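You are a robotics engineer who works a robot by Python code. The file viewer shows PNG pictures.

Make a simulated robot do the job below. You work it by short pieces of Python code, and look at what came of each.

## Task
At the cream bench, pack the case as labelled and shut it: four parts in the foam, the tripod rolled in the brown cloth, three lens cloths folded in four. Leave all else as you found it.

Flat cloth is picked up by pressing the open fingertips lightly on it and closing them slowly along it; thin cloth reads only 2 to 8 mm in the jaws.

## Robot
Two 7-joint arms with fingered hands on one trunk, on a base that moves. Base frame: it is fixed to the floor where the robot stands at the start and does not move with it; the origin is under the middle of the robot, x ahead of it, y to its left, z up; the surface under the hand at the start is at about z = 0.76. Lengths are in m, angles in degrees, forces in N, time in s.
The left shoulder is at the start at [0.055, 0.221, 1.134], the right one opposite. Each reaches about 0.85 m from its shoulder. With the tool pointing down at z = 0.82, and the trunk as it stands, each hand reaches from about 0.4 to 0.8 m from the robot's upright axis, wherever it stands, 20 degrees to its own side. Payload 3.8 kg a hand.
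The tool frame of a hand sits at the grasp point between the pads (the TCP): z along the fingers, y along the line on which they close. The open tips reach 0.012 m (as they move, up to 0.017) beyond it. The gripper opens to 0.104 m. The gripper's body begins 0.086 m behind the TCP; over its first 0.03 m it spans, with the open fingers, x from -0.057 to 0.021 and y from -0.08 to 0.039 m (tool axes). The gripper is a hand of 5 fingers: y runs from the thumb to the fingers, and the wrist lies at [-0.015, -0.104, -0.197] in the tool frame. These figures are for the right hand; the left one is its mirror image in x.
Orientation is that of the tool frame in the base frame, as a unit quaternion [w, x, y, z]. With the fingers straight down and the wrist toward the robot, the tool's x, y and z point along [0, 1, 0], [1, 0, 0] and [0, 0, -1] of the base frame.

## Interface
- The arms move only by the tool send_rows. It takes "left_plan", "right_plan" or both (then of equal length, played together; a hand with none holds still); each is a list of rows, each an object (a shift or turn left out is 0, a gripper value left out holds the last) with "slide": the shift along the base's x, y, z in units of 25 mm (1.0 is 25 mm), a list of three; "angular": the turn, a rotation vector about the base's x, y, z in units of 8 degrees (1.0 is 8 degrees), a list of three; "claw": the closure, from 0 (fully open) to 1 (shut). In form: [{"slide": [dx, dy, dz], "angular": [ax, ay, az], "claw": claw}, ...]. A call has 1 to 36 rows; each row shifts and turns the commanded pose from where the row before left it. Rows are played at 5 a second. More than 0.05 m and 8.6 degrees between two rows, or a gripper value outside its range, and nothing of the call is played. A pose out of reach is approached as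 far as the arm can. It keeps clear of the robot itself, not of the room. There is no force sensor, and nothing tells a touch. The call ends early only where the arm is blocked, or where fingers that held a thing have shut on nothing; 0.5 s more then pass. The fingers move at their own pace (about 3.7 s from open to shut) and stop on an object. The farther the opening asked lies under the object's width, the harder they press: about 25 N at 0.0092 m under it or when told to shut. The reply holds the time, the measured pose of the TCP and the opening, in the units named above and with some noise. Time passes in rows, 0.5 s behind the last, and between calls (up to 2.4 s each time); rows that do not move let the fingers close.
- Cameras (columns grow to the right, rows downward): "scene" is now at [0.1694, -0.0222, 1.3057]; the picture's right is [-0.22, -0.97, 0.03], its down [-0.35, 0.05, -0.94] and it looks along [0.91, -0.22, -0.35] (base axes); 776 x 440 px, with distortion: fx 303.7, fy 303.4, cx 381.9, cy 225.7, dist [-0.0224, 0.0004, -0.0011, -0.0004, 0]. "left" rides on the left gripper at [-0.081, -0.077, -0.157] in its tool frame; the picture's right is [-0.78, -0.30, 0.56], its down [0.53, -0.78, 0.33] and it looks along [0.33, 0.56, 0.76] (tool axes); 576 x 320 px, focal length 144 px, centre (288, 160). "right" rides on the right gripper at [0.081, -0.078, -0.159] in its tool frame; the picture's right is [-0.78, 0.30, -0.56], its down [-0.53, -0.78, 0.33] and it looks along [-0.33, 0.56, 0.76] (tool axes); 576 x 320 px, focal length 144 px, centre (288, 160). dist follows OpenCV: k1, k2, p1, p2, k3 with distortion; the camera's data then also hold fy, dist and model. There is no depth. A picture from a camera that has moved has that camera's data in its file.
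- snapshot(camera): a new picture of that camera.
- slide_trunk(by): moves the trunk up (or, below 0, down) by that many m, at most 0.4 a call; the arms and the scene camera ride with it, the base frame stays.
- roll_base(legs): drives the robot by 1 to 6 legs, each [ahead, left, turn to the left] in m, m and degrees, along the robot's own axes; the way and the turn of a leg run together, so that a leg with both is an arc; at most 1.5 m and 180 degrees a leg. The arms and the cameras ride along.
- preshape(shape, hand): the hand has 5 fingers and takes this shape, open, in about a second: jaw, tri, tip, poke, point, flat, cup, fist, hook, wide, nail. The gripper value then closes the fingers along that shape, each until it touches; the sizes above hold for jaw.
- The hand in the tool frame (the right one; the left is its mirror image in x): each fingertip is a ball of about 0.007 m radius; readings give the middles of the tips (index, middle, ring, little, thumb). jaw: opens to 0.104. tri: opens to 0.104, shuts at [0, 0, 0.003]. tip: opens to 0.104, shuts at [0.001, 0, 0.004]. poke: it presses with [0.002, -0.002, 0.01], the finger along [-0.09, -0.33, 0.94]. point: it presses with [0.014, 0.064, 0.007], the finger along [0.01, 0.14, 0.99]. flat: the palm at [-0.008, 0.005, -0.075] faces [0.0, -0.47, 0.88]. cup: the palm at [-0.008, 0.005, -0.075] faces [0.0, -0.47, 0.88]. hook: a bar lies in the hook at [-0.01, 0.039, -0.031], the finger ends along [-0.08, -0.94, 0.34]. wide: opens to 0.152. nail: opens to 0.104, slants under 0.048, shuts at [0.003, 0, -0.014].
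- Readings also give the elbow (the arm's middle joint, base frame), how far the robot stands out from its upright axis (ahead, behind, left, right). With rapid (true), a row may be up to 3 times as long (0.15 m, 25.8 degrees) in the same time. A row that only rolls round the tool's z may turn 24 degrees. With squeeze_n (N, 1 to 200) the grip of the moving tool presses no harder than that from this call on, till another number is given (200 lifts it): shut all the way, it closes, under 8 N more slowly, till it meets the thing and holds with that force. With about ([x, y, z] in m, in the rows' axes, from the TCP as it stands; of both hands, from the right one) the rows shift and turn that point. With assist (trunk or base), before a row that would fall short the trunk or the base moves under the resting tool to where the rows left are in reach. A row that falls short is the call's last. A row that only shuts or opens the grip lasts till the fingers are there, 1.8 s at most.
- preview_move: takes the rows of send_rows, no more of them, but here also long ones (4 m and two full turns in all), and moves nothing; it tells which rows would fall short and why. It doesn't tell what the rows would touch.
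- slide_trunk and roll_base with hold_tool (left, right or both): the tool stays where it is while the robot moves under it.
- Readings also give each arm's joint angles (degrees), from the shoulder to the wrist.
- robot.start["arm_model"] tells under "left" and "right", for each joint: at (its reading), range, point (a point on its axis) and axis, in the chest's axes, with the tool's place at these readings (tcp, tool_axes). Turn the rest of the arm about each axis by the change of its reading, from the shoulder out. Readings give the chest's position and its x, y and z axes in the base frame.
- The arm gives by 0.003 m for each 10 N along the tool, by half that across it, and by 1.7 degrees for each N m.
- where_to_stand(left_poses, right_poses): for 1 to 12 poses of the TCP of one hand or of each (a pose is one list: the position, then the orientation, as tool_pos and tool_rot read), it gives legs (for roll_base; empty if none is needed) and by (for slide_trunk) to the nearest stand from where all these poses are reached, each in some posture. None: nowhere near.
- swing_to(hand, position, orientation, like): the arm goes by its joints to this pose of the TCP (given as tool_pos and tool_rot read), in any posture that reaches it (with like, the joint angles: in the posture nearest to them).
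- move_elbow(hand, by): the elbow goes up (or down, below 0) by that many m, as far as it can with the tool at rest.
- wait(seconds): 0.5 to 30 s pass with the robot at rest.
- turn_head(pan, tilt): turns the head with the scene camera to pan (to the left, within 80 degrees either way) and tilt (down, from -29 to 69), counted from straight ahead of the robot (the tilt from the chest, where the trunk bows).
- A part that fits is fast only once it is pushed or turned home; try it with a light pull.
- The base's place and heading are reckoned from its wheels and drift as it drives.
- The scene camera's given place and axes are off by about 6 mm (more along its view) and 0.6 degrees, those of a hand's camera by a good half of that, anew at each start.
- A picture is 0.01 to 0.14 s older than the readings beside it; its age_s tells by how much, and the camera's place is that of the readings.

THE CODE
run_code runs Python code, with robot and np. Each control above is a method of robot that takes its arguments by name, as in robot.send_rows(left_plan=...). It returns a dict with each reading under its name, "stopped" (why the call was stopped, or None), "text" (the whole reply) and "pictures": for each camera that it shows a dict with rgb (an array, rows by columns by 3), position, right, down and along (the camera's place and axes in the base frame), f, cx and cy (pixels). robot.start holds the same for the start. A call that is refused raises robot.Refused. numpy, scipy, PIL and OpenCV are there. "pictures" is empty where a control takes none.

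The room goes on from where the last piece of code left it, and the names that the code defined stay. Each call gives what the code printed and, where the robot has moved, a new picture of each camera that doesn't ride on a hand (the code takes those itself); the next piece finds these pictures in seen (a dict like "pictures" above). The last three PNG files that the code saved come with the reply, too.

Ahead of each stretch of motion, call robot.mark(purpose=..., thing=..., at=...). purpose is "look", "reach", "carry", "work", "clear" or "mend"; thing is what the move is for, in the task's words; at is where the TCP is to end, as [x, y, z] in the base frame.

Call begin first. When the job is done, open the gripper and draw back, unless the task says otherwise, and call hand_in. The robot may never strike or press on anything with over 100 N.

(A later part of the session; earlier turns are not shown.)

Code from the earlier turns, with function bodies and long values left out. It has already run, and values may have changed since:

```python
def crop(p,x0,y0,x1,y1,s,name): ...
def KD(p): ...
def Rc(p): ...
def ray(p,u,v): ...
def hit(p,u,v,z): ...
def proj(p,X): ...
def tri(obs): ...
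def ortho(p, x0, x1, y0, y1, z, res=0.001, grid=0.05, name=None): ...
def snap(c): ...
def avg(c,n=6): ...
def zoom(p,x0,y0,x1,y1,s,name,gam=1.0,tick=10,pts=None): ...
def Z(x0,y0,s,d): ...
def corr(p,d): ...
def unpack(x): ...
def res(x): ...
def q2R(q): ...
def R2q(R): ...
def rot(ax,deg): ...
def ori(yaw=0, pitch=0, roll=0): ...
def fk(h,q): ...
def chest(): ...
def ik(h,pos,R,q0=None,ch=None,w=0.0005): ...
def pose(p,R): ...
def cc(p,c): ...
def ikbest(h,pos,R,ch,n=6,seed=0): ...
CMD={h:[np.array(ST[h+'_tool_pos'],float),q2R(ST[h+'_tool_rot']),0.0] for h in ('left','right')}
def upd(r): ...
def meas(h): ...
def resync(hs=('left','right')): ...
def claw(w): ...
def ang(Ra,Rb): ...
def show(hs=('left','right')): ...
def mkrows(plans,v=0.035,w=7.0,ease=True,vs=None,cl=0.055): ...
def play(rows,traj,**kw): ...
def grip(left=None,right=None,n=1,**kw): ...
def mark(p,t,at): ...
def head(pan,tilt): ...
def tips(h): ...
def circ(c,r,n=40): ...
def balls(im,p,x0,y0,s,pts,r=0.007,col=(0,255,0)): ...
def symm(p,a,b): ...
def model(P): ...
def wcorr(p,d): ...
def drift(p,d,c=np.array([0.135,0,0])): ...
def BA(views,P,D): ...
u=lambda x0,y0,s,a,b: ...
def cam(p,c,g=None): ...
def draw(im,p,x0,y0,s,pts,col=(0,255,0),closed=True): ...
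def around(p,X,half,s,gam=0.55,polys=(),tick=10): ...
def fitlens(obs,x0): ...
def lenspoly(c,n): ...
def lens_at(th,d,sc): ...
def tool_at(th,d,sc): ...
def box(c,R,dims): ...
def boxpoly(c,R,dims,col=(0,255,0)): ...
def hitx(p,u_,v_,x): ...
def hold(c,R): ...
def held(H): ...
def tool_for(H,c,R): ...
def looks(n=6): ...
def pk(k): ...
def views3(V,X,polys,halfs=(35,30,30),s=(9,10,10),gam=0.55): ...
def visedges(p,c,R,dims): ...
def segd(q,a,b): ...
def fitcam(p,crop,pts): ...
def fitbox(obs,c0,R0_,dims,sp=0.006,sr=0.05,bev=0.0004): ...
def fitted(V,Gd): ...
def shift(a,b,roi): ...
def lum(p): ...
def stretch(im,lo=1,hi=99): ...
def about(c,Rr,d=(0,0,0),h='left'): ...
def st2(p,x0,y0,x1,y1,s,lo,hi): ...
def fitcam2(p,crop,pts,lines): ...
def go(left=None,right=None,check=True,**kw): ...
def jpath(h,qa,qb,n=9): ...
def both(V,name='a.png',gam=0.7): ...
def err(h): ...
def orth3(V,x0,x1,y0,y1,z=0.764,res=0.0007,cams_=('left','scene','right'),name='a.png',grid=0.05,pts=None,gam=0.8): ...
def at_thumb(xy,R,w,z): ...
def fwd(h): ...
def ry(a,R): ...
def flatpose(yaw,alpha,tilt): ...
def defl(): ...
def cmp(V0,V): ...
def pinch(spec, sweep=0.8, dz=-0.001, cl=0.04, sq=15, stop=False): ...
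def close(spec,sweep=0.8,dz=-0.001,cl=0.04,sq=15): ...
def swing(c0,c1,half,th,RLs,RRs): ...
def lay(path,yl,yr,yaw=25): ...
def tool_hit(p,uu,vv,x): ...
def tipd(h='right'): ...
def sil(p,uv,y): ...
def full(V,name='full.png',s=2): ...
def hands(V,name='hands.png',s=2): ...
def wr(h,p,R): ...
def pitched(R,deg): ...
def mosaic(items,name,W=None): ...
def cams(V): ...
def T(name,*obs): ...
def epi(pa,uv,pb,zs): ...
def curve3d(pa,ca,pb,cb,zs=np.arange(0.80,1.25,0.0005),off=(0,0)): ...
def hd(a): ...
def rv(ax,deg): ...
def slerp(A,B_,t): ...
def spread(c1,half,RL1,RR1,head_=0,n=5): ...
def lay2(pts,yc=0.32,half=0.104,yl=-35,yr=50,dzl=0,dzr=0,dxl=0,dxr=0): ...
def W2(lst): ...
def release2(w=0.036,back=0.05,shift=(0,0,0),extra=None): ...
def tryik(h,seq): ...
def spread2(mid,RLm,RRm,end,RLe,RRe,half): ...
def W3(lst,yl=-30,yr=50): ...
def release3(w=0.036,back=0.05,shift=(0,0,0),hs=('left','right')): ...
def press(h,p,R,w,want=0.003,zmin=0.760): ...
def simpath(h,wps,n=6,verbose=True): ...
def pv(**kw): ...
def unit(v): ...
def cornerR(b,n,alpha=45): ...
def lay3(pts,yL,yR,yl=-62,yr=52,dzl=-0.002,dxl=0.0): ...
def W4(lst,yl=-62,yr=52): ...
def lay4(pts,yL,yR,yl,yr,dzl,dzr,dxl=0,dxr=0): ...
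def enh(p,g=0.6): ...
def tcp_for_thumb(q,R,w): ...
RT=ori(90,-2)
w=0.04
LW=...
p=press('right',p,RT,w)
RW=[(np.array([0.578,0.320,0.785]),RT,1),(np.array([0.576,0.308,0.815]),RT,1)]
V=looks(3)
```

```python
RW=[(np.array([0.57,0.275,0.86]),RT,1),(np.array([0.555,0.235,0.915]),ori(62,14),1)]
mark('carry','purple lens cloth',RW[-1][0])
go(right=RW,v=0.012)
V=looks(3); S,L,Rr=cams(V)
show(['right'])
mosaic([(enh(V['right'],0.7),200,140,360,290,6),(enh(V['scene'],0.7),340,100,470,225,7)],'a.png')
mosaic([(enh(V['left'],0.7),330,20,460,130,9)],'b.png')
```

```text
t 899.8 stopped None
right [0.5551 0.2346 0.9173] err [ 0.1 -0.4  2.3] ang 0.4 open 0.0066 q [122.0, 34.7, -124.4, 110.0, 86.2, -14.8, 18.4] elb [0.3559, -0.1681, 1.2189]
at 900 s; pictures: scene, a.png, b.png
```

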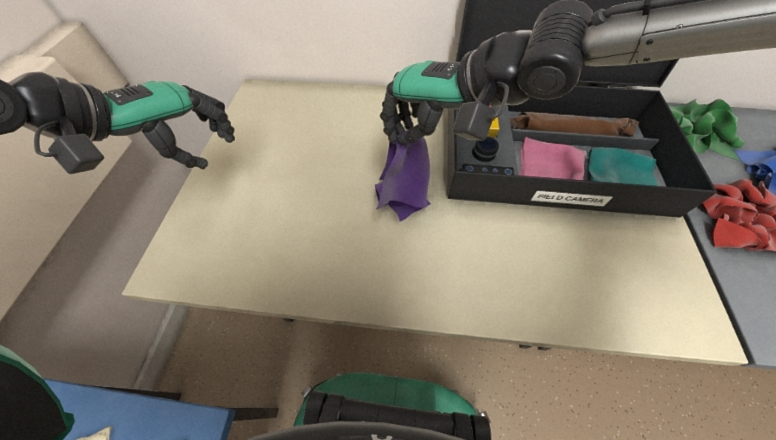

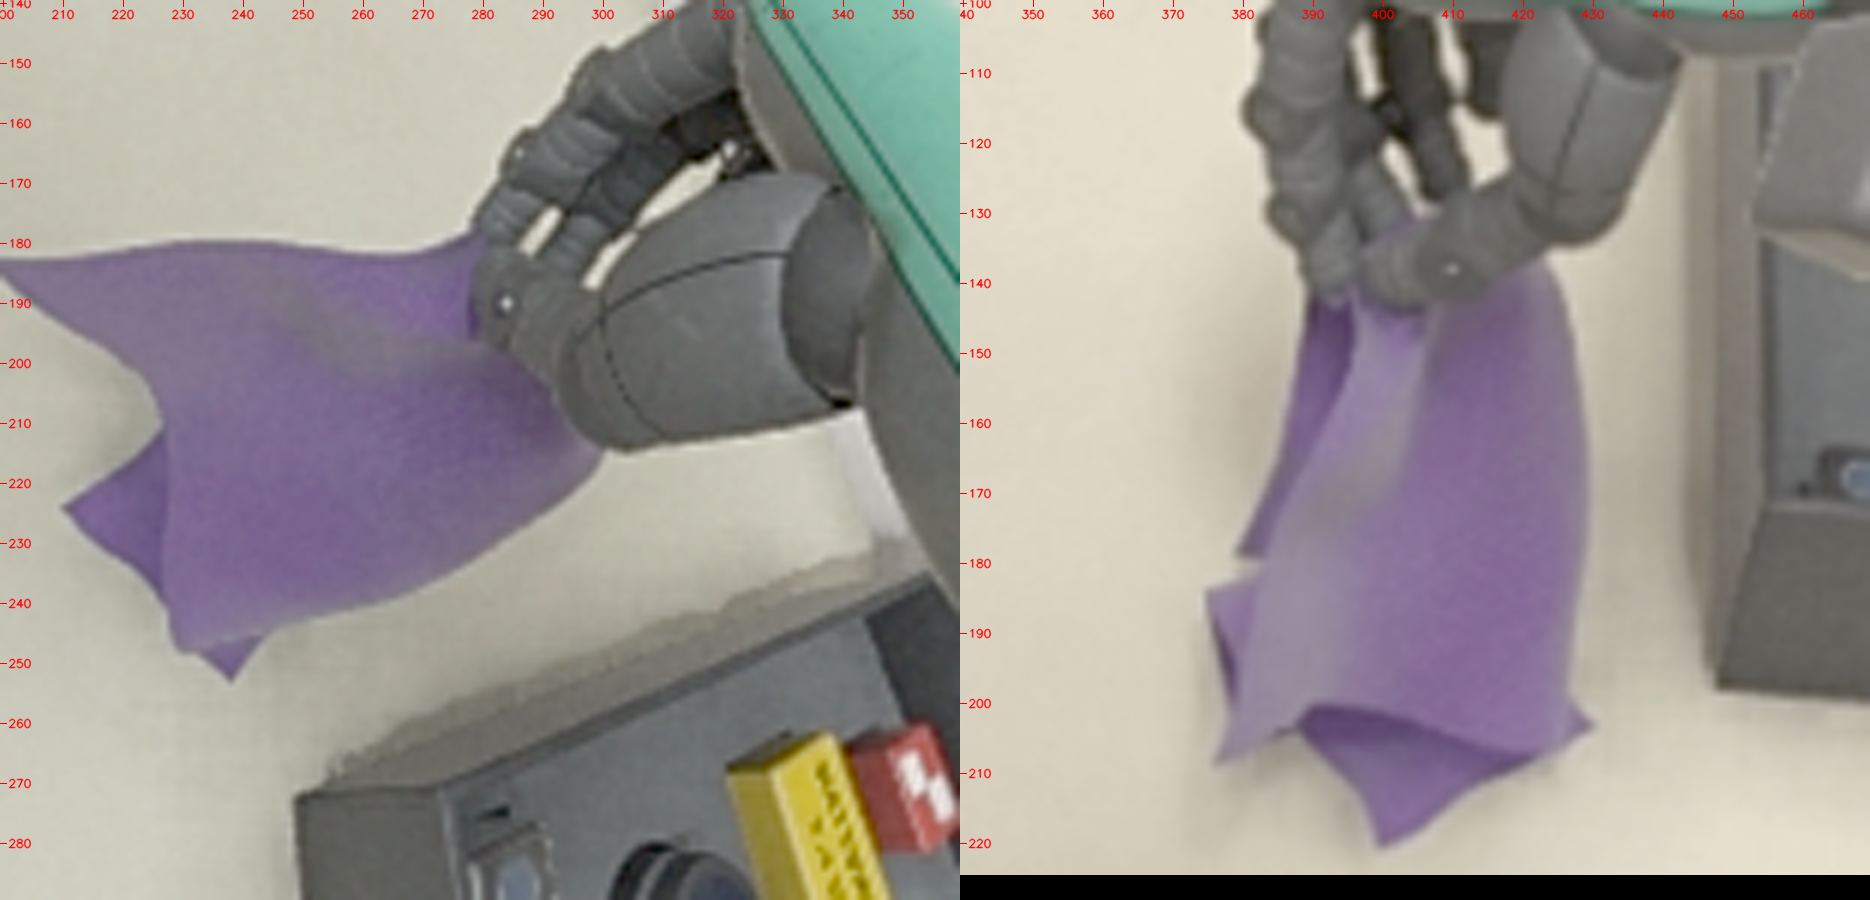

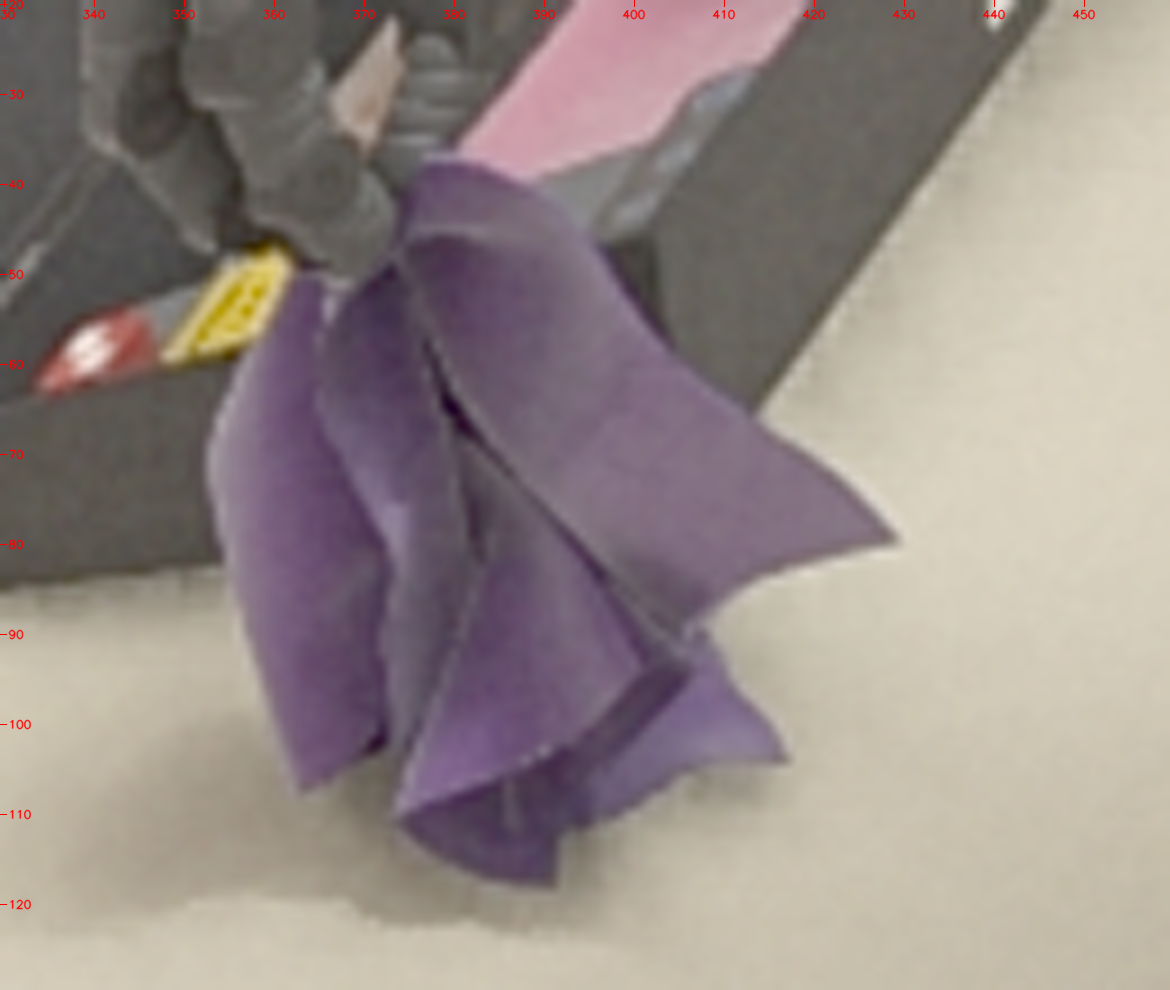

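```python
pR,RR_=meas('right')[0],CMD['right'][1]
def TT(n,*o):
    q=T(n,*o)
    return q
res={}
res['A']=T('A',(S,375.7,209),(L,429.5,80),(Rr,199,183))
res['B']=T('B',(S,399.7,221),(L,417,104),(Rr,210,224))
res['C']=T('C',(S,430,203),(Rr,238,253))
res['D']=T('D',(S,422,207),(Rr,230,248))
for sp in [(374.5,184),(379,179),(379,198)]:
    for lp in [(374,110),(363,107),(391,118),(406,93)]:
        T(str(sp)+str(lp),(S,*sp),(L,*lp))
print(res)
for k,q in res.items():
    if q is not None: print(k,np.round(RR_.T@(np.array(q)-pR),3),np.round(np.linalg.norm(np.array(q)-pR),3), np.round(proj(L,np.array(q)),0))
print(tips('right'))
```

```text
A [0.4682 0.2608 0.853 ] [[0.5, -0.7], [1.7, 0.5], [1.0, -0.6]]
B [0.5056 0.2254 0.766 ] [[0.3, -0.5], [1.5, 0.3], [1.2, -0.6]]
C [0.5481 0.1725 0.7704] [[0.4, 0.2], [0.1, -0.6]]
D [0.5347 0.1848 0.7729] [[1.6, 0.6], [0.5, -2.2]]
(374.5, 184)(374, 110) [0.558  0.2788 0.8014] [[0.1, -0.7], [0.5, 0.3]]
(374.5, 184)(363, 107) [0.5705 0.2805 0.8046] [[0.1, -7.1], [5.4, 2.5]]
(374.5, 184)(391, 118) [0.5376 0.2804 0.7974] [[-2.4, 9.4], [-7.0, -5.1]]
(374.5, 184)(406, 93) [0.505  0.2713 0.8482] [[-1.3, 6.7], [-5.8, -3.5]]
(379, 179)(374, 110) [0.5676 0.2725 0.7974] [[-0.2, 2.0], [-1.5, -0.9]]
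(379, 179)(363, 107) [0.5817 0.2737 0.7991] [[0.1, -4.4], [3.2, 1.6]]
(379, 179)(391, 118) [0.5446 0.275  0.7959] [[-3.3, 12.1], [-8.7, -6.8]]
(379, 179)(406, 93) [0.5111 0.2661 0.847 ] [[-2.0, 9.5], [-7.9, -5.0]]
(379, 198)(374, 110) [0.5554 0.27   0.7845] [[0.4, -7.4], [5.8, 2.7]]
(379, 198)(363, 107) [0.5649 0.273  0.7916] [[-0.6, -13.9], [11.2, 4.2]]
(379, 198)(391, 118) [0.5385 0.2698 0.7743] [[-0.6, 3.1], [-2.4, -1.5]]
(379, 198)(406, 93) [0.503  0.2621 0.8319] [[-0.0, 0.3], [-0.2, -0.1]]
{'A': array([0.4682, 0.2608, 0.853 ]), 'B': array([0.5056, 0.2254, 0.766 ]), 'C': array([0.5481, 0.1725, 0.7704]), 'D': array([0.5347, 0.1848, 0.7729])}
A [ 0.089 -0.033  0.058] 0.111 [[431.  80.]]
B [ 0.039 -0.067  0.139] 0.159 [[419. 104.]]
C [-0.023 -0.092  0.128] 0.16 [[409.  85.]]
D [-0.005 -0.087  0.127] 0.154 [[413.  87.]]
[[0.5543 0.2477 0.9157]
 [0.5691 0.2395 0.9173]
 [0.5817 0.2264 0.9187]
 [0.5947 0.2183 0.9312]
 [0.5522 0.2339 0.9164]]
at 900 s; pictures: none, as the robot has not moved
```

```python
V=looks(8); S,L,Rr=cams(V)
def ce(pic,x0,y0,x1,y1,lo,hi):
    d=dict(pic); a=pic['rgb'].astype(float); a=np.clip((a-lo)/(hi-lo),0,1)**0.8*255; d['rgb']=a.astype(np.uint8); return d
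mosaic([(ce(V['left'],0,0,0,0,20,150),340,25,440,130,13)],'a.png')
mosaic([(ce(V['scene'],0,0,0,0,20,160),360,120,445,230,10),(ce(V['right'],0,0,0,0,20,160),190,160,310,270,9)],'b.png')
for q in [(0.59,0.19,0.84),(0.60,0.21,0.83),(0.58,0.19,0.82),(0.548,0.1725,0.77)]: print(q,np.round(proj(L,np.array(q)),0),np.round(proj(S,np.array(q)),0),np.round(proj(Rr,np.array(q)),0))
print(L['position'],Rr['position'])
```

```text
(0.59, 0.19, 0.84) [[380.  66.]] [[426. 160.]] [[279. 229.]]
(0.6, 0.21, 0.83) [[371.  78.]] [[415. 159.]] [[278. 218.]]
(0.58, 0.19, 0.82) [[386.  74.]] [[425. 172.]] [[268. 232.]]
(0.548, 0.1725, 0.77) [[409.  85.]] [[430. 203.]] [[238. 252.]]
[0.361  0.4951 1.054 ] [0.4309 0.1703 1.0517]
at 901 s; pictures: a.png, b.png
```

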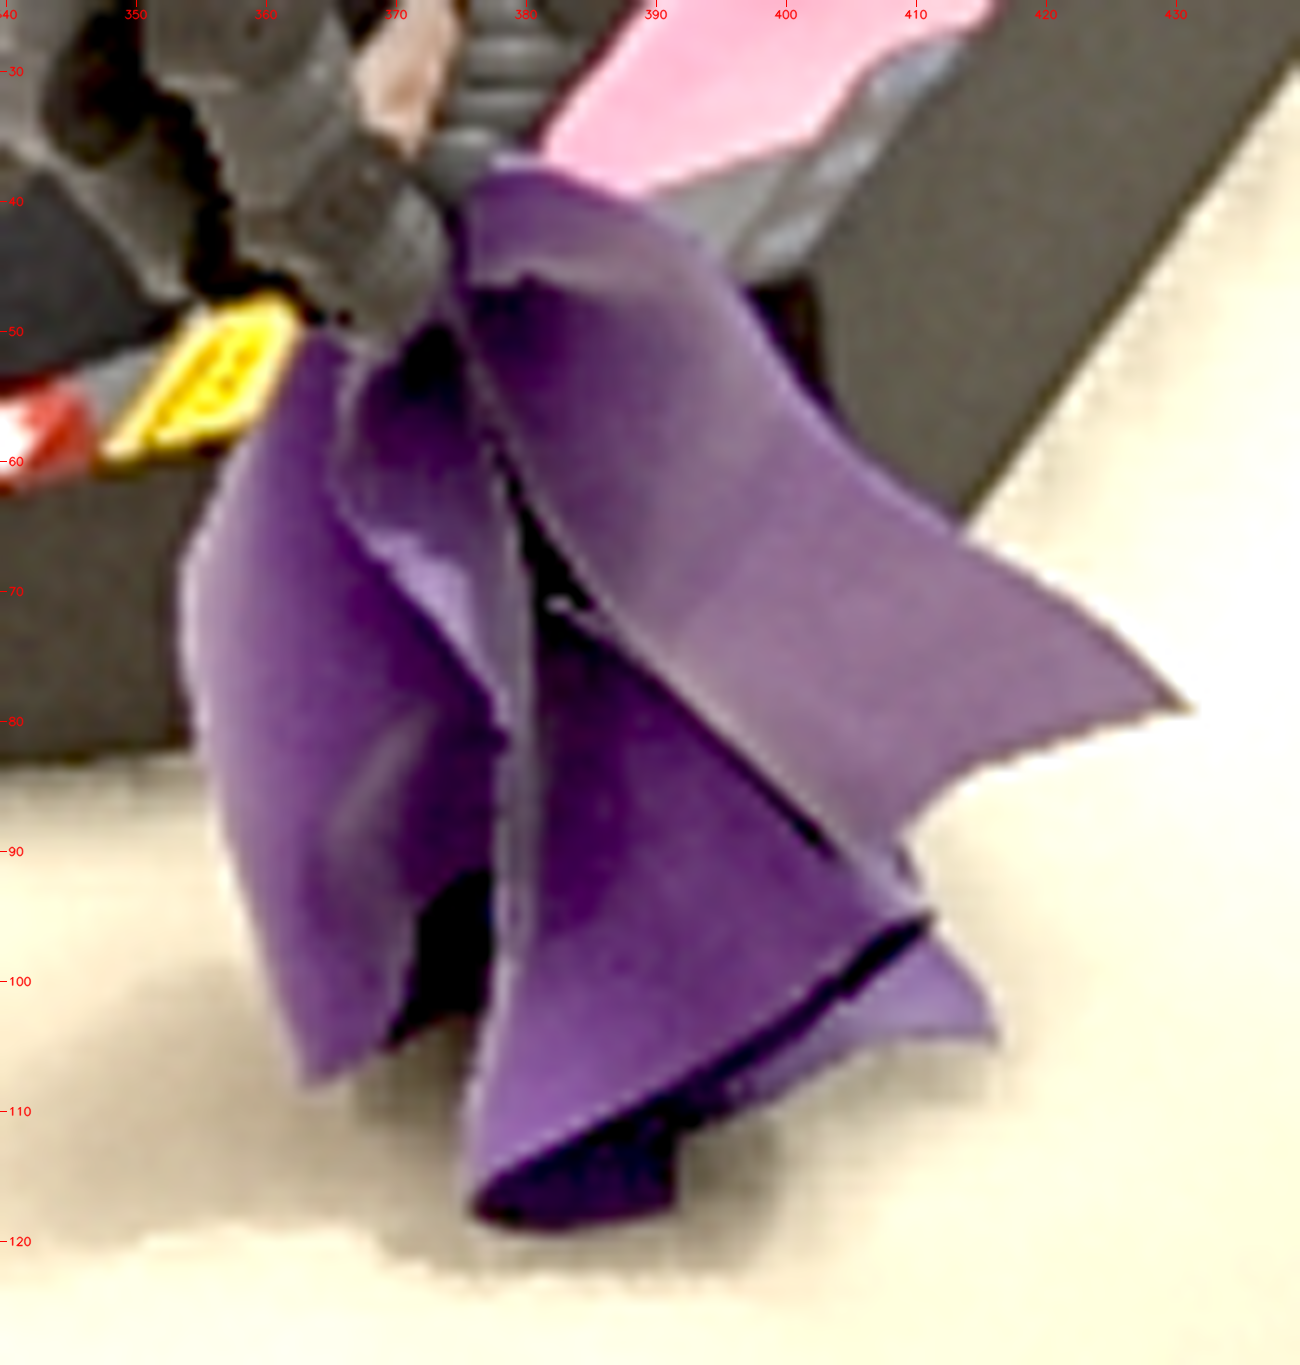

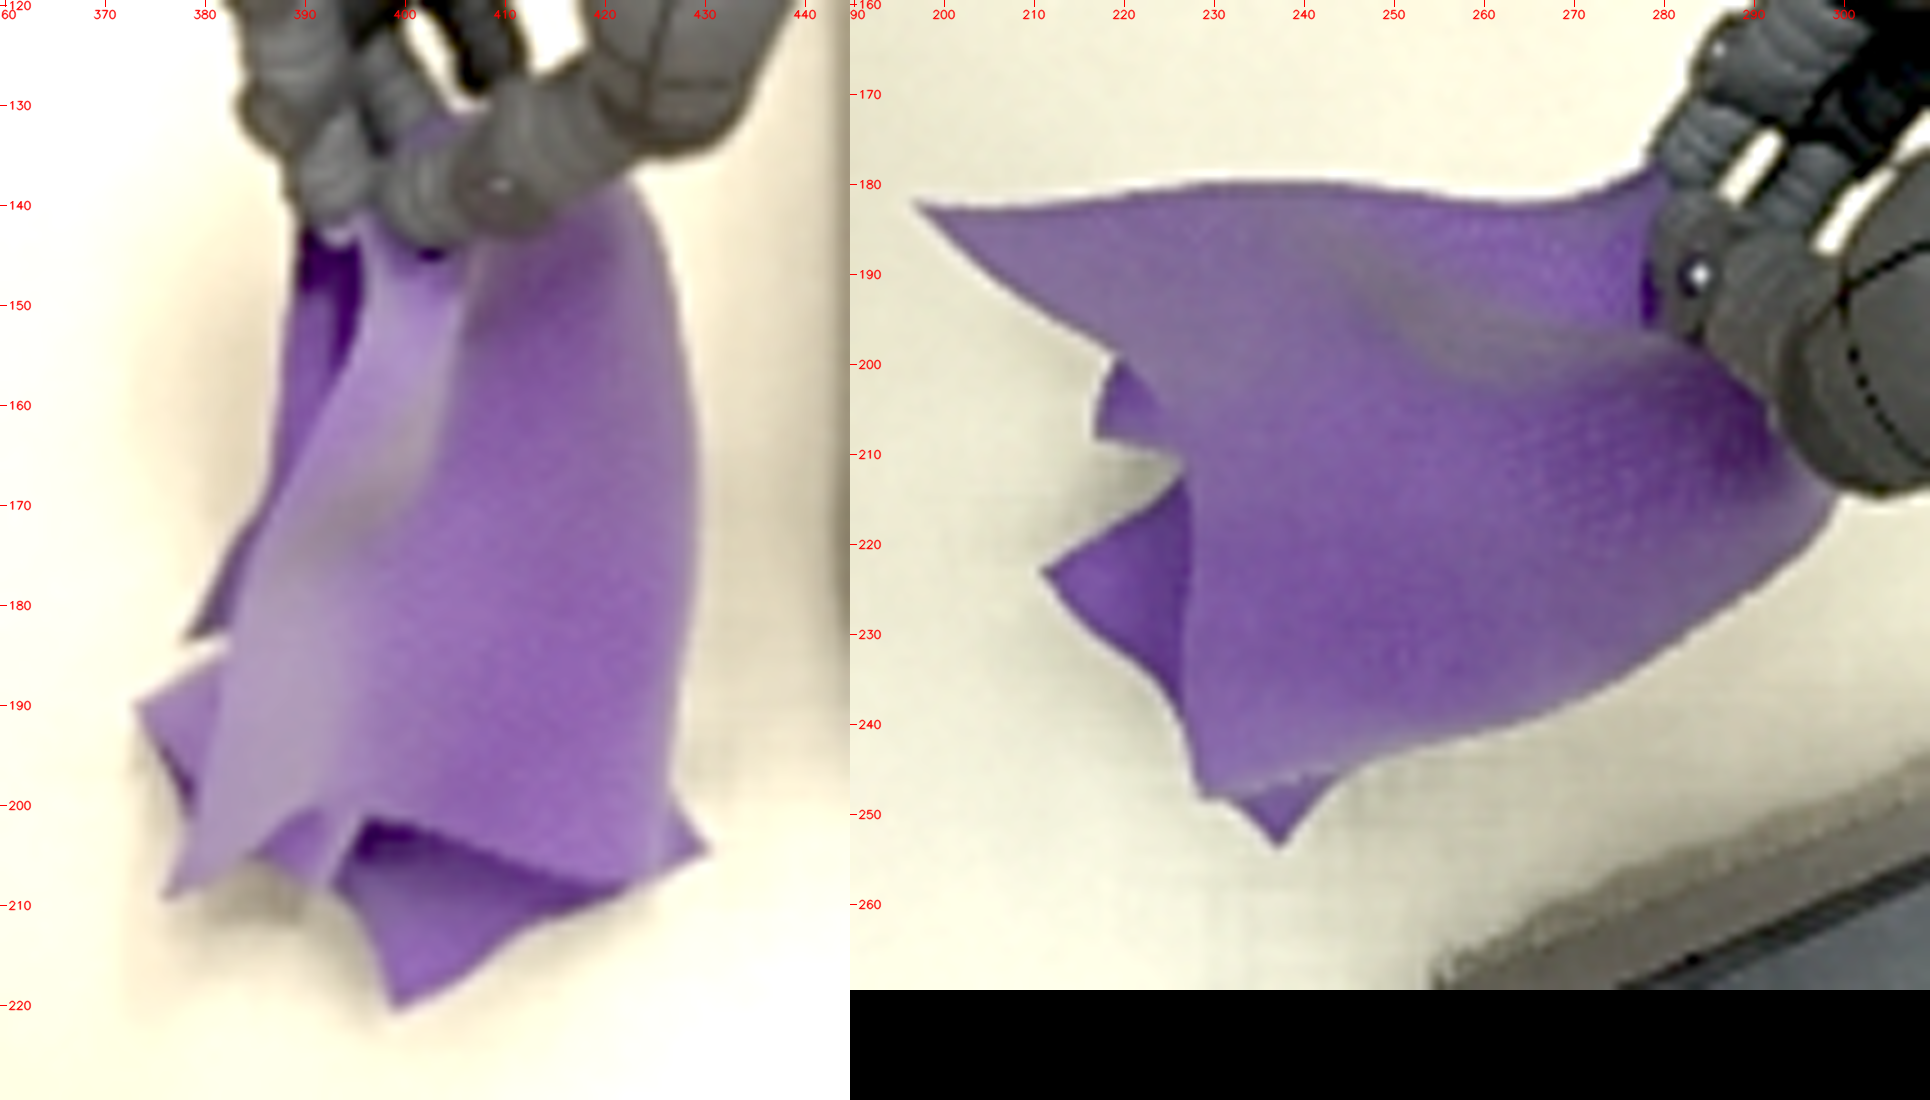

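```python
RW=[(np.array([0.566,0.244,0.884]),ori(62,14),1),(np.array([0.595,0.27,0.876]),ori(62,14),1),(np.array([0.63,0.302,0.858]),ori(61,14),1),(np.array([0.658,0.33,0.825]),ori(60,14),1)]
print(pv(right=RW+[(np.array([0.672,0.345,0.79]),ori(60,14),1)]))
mark('mend','purple lens cloth',RW[-1][0])
go(right=RW,v=0.012)
V=looks(3); S,L,Rr=cams(V)
show(['right'])
mosaic([(enh(V['right'],0.7),170,140,340,290,6),(enh(V['scene'],0.7),320,100,440,215,7)],'a.png')
mosaic([(enh(V['left'],0.7),280,70,400,170,9)],'b.png')
```

```text
every row is in reach
right 
t 904.8 stopped None
right [0.6579 0.3299 0.8269] err [-0.1 -0.1  1.9] ang 0.3 open 0.0066 q [95.9, 10.9, -110.6, 68.6, 100.8, -18.7, -7.2] elb [0.406, -0.0489, 1.1079]
at 905 s; pictures: scene, a.png, b.png
```

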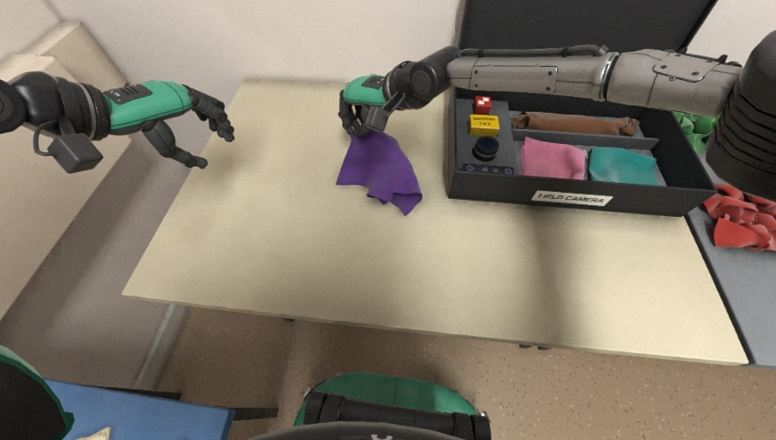

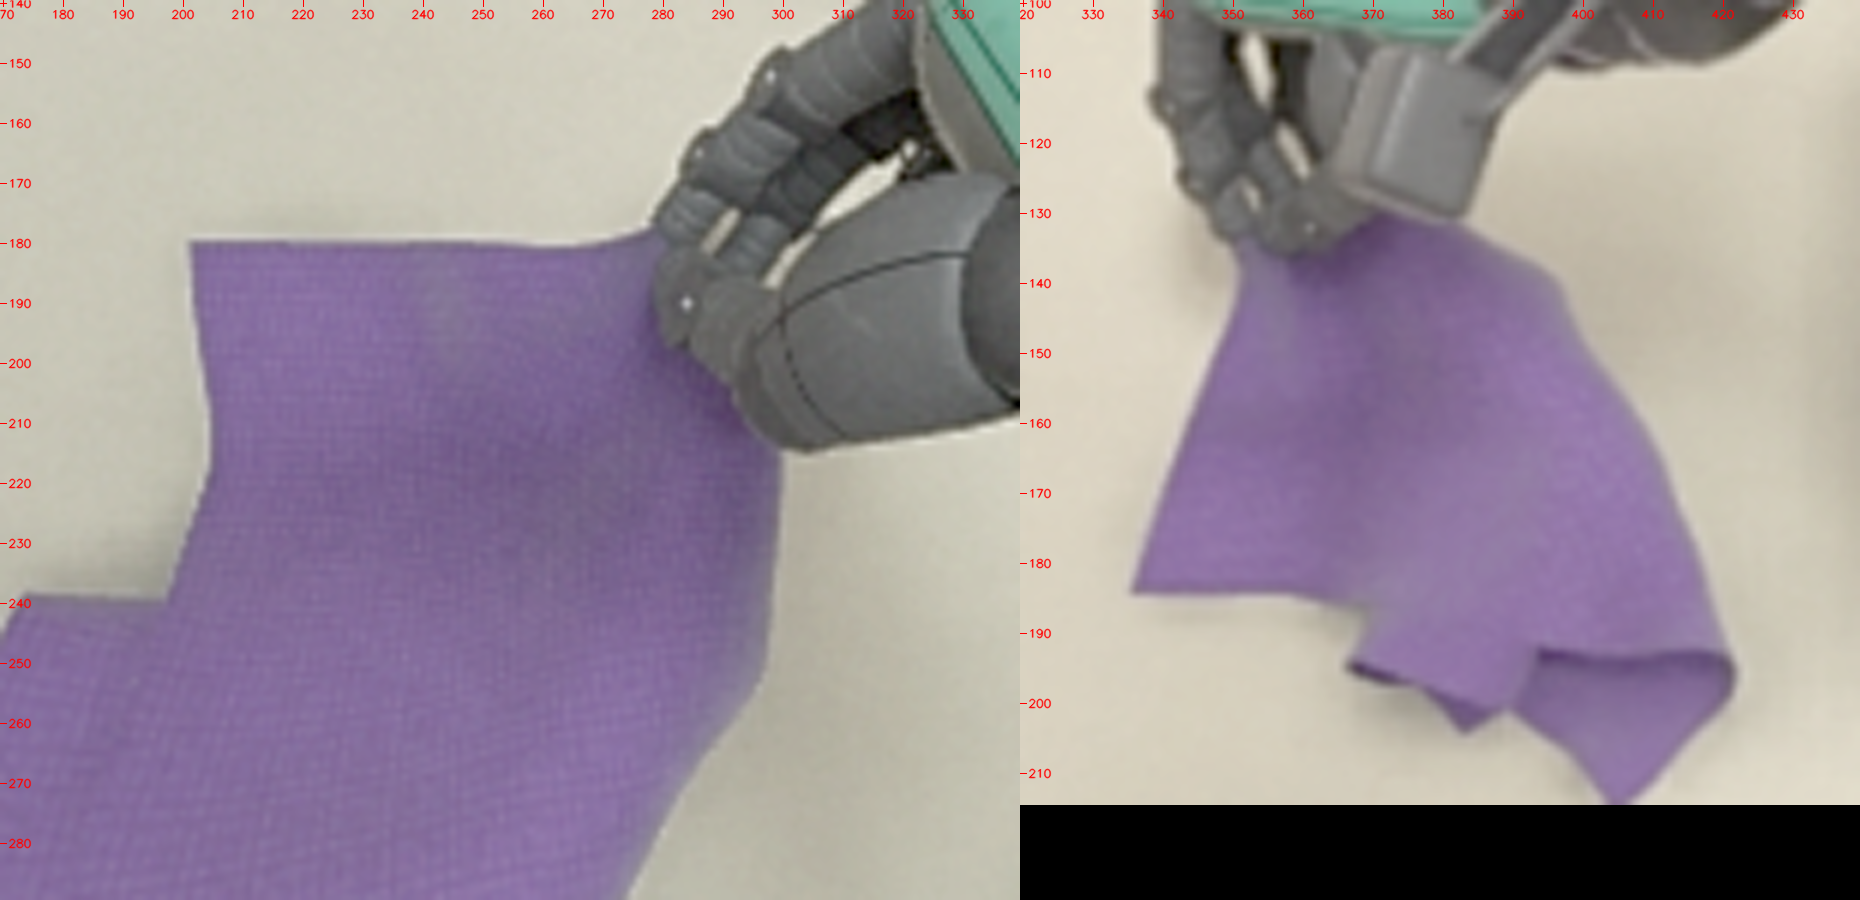

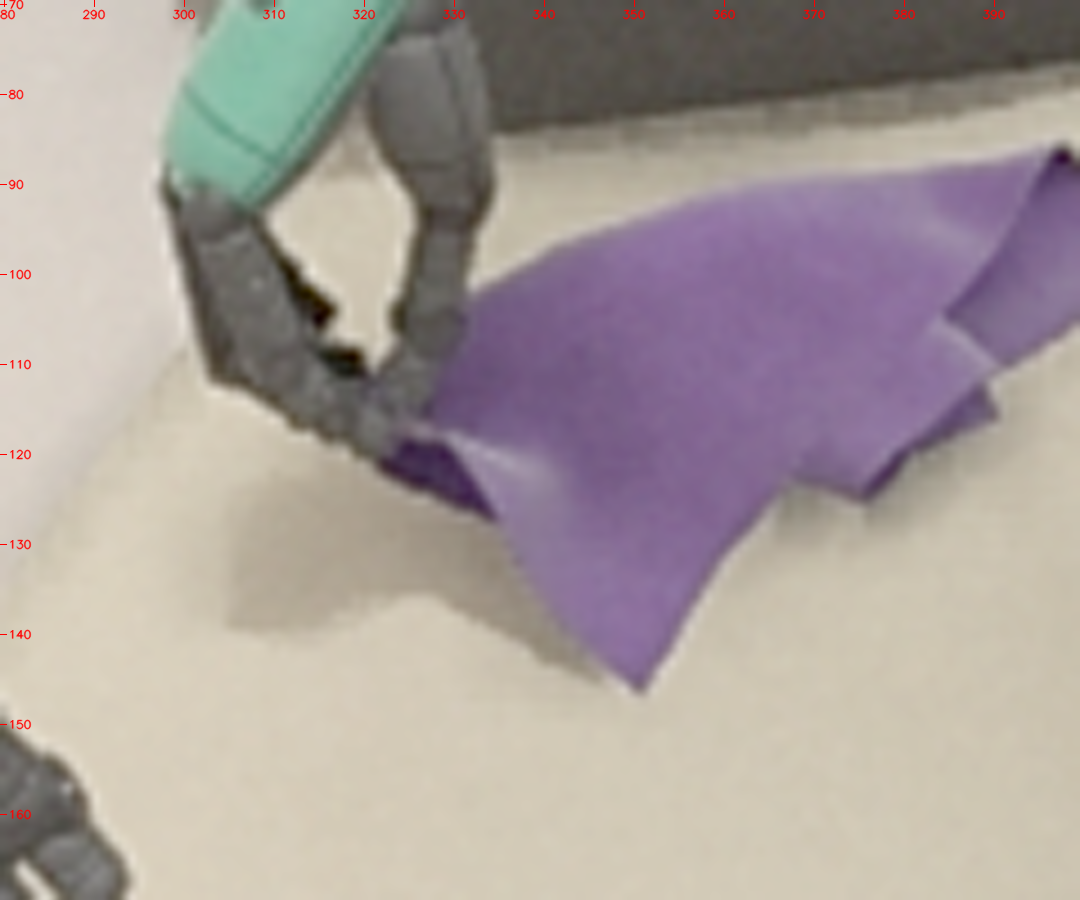

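```python
Rp=rv([0,0,1],15)@rv([1,0,0],28)@ori(0,8)
print(Rp)
Ra=CMD['right'][1].copy()
RW=[(np.array([0.63,0.30,0.90]),slerp(Ra,Rp,0.2),1),(np.array([0.595,0.26,1.0]),slerp(Ra,Rp,0.65),1),(np.array([0.575,0.24,1.07]),Rp,1)]
print(pv(right=RW)); simpath('right',[(p,R) for p,R,c in RW])
print(wr('right',RW[-1][0],Rp))
```

```text
[[-0.2285  0.9734  0.0141]
 [ 0.8529  0.1932  0.4851]
 [ 0.4695  0.1229 -0.8744]]
every row is in reach
right 
[0.63 0.3  0.9 ] [ 112.   20. -119.   88.   85.  -16.   29.] 0.0 elb [ 0.39 -0.09  1.18]
[0.595 0.26  1.   ] [ 122.   34. -112.  106.   73.  -30.   66.] 0.0001 elb [ 0.36 -0.16  1.22]
[0.575 0.24  1.07 ] [ 129.   39. -108.  113.   77.  -41.   83.] 0.0 elb [ 0.33 -0.18  1.25]
[0.4744 0.1116 1.2224]
at 905 s; pictures: scene
```

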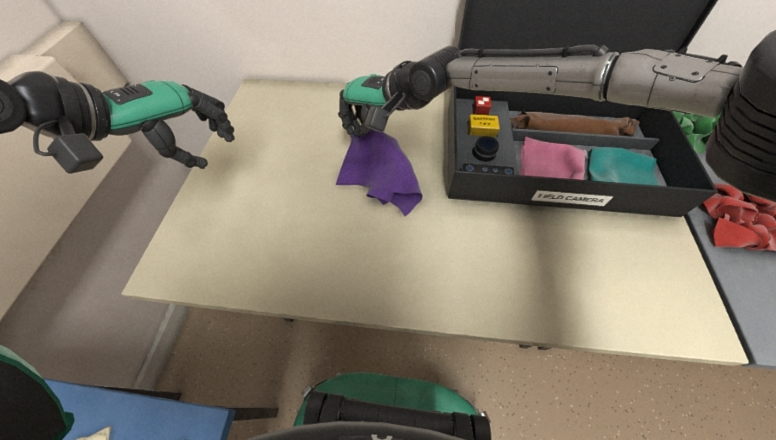

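```python
mark('mend','purple lens cloth',RW[-1][0])
go(right=RW,v=0.018,w=6)
head(8,40)
V=looks(3); S,L,Rr=cams(V)
show(['right','left'])
full(V); hands(V)
```

```text
t 909.6 stopped None
right [0.5743 0.24   1.071 ] err [-0.7  0.   1. ] ang 0.3 open 0.0066 q [131.8, 38.5, -110.1, 112.8, 79.1, -39.8, 83.5] elb [0.328, -0.1824, 1.258]
left [0.5042 0.51   0.9148] err [-0.8  0.  -0.2] ang 0.4 open 0.0382 q [18.5, 117.8, -33.1, 129.1, -59.8, 5.8, 157.9] elb [0.1169, 0.6861, 1.2579]
at 910 s; pictures: scene, full.png, hands.png
```

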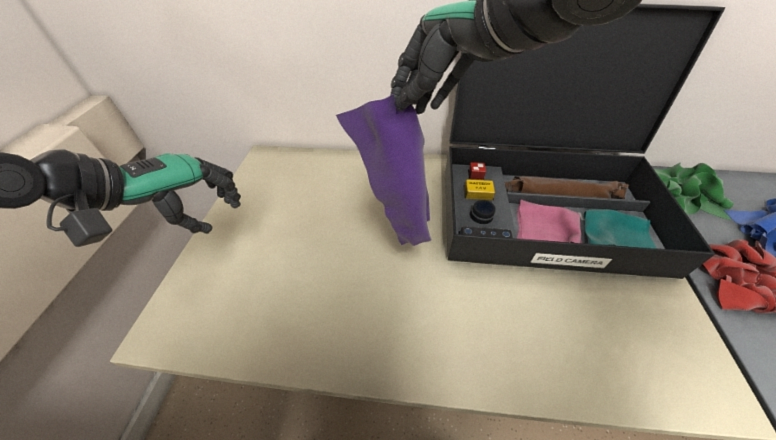

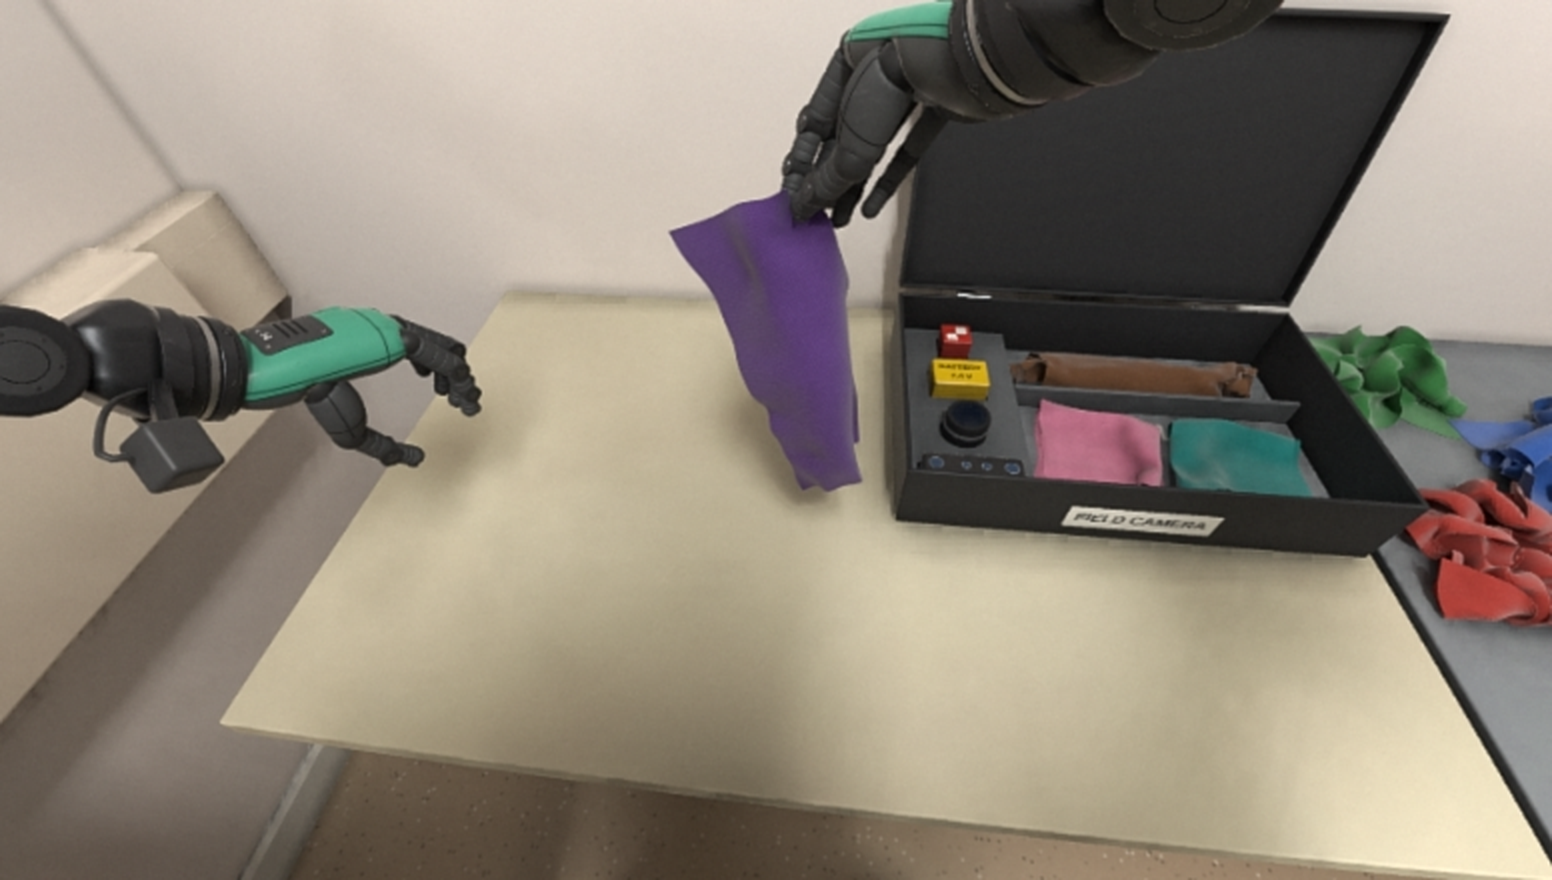

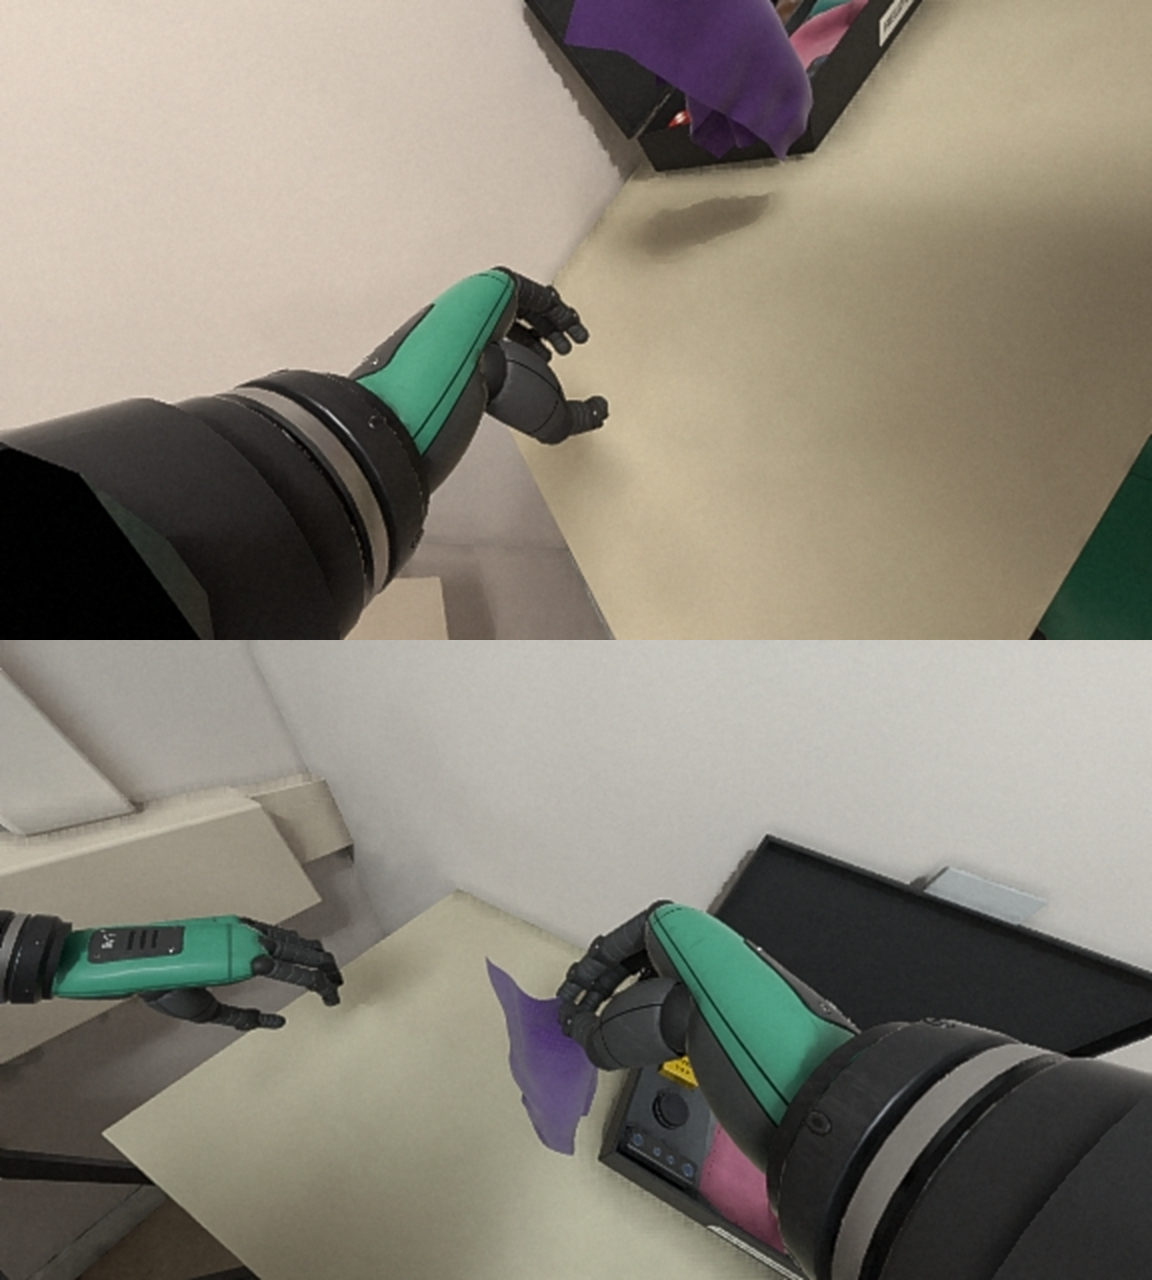

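```python
A=T('A',(S,335.3,116),(L,283,21),(Rr,243,159))
zs2=np.arange(0.8,1.12,0.0005)
mosaic([(enh(V['scene'],0.7),320,70,450,260,5),(enh(V['right'],0.7),220,140,320,270,7)],'a.png')
mosaic([(enh(V['left'],0.6),265,0,425,100,9)],'b.png')
```

```text
A [0.5995 0.3323 1.0356] [[-0.6, -0.1], [0.6, -0.1], [0.3, -0.2]]
at 910 s; pictures: a.png, b.png
```

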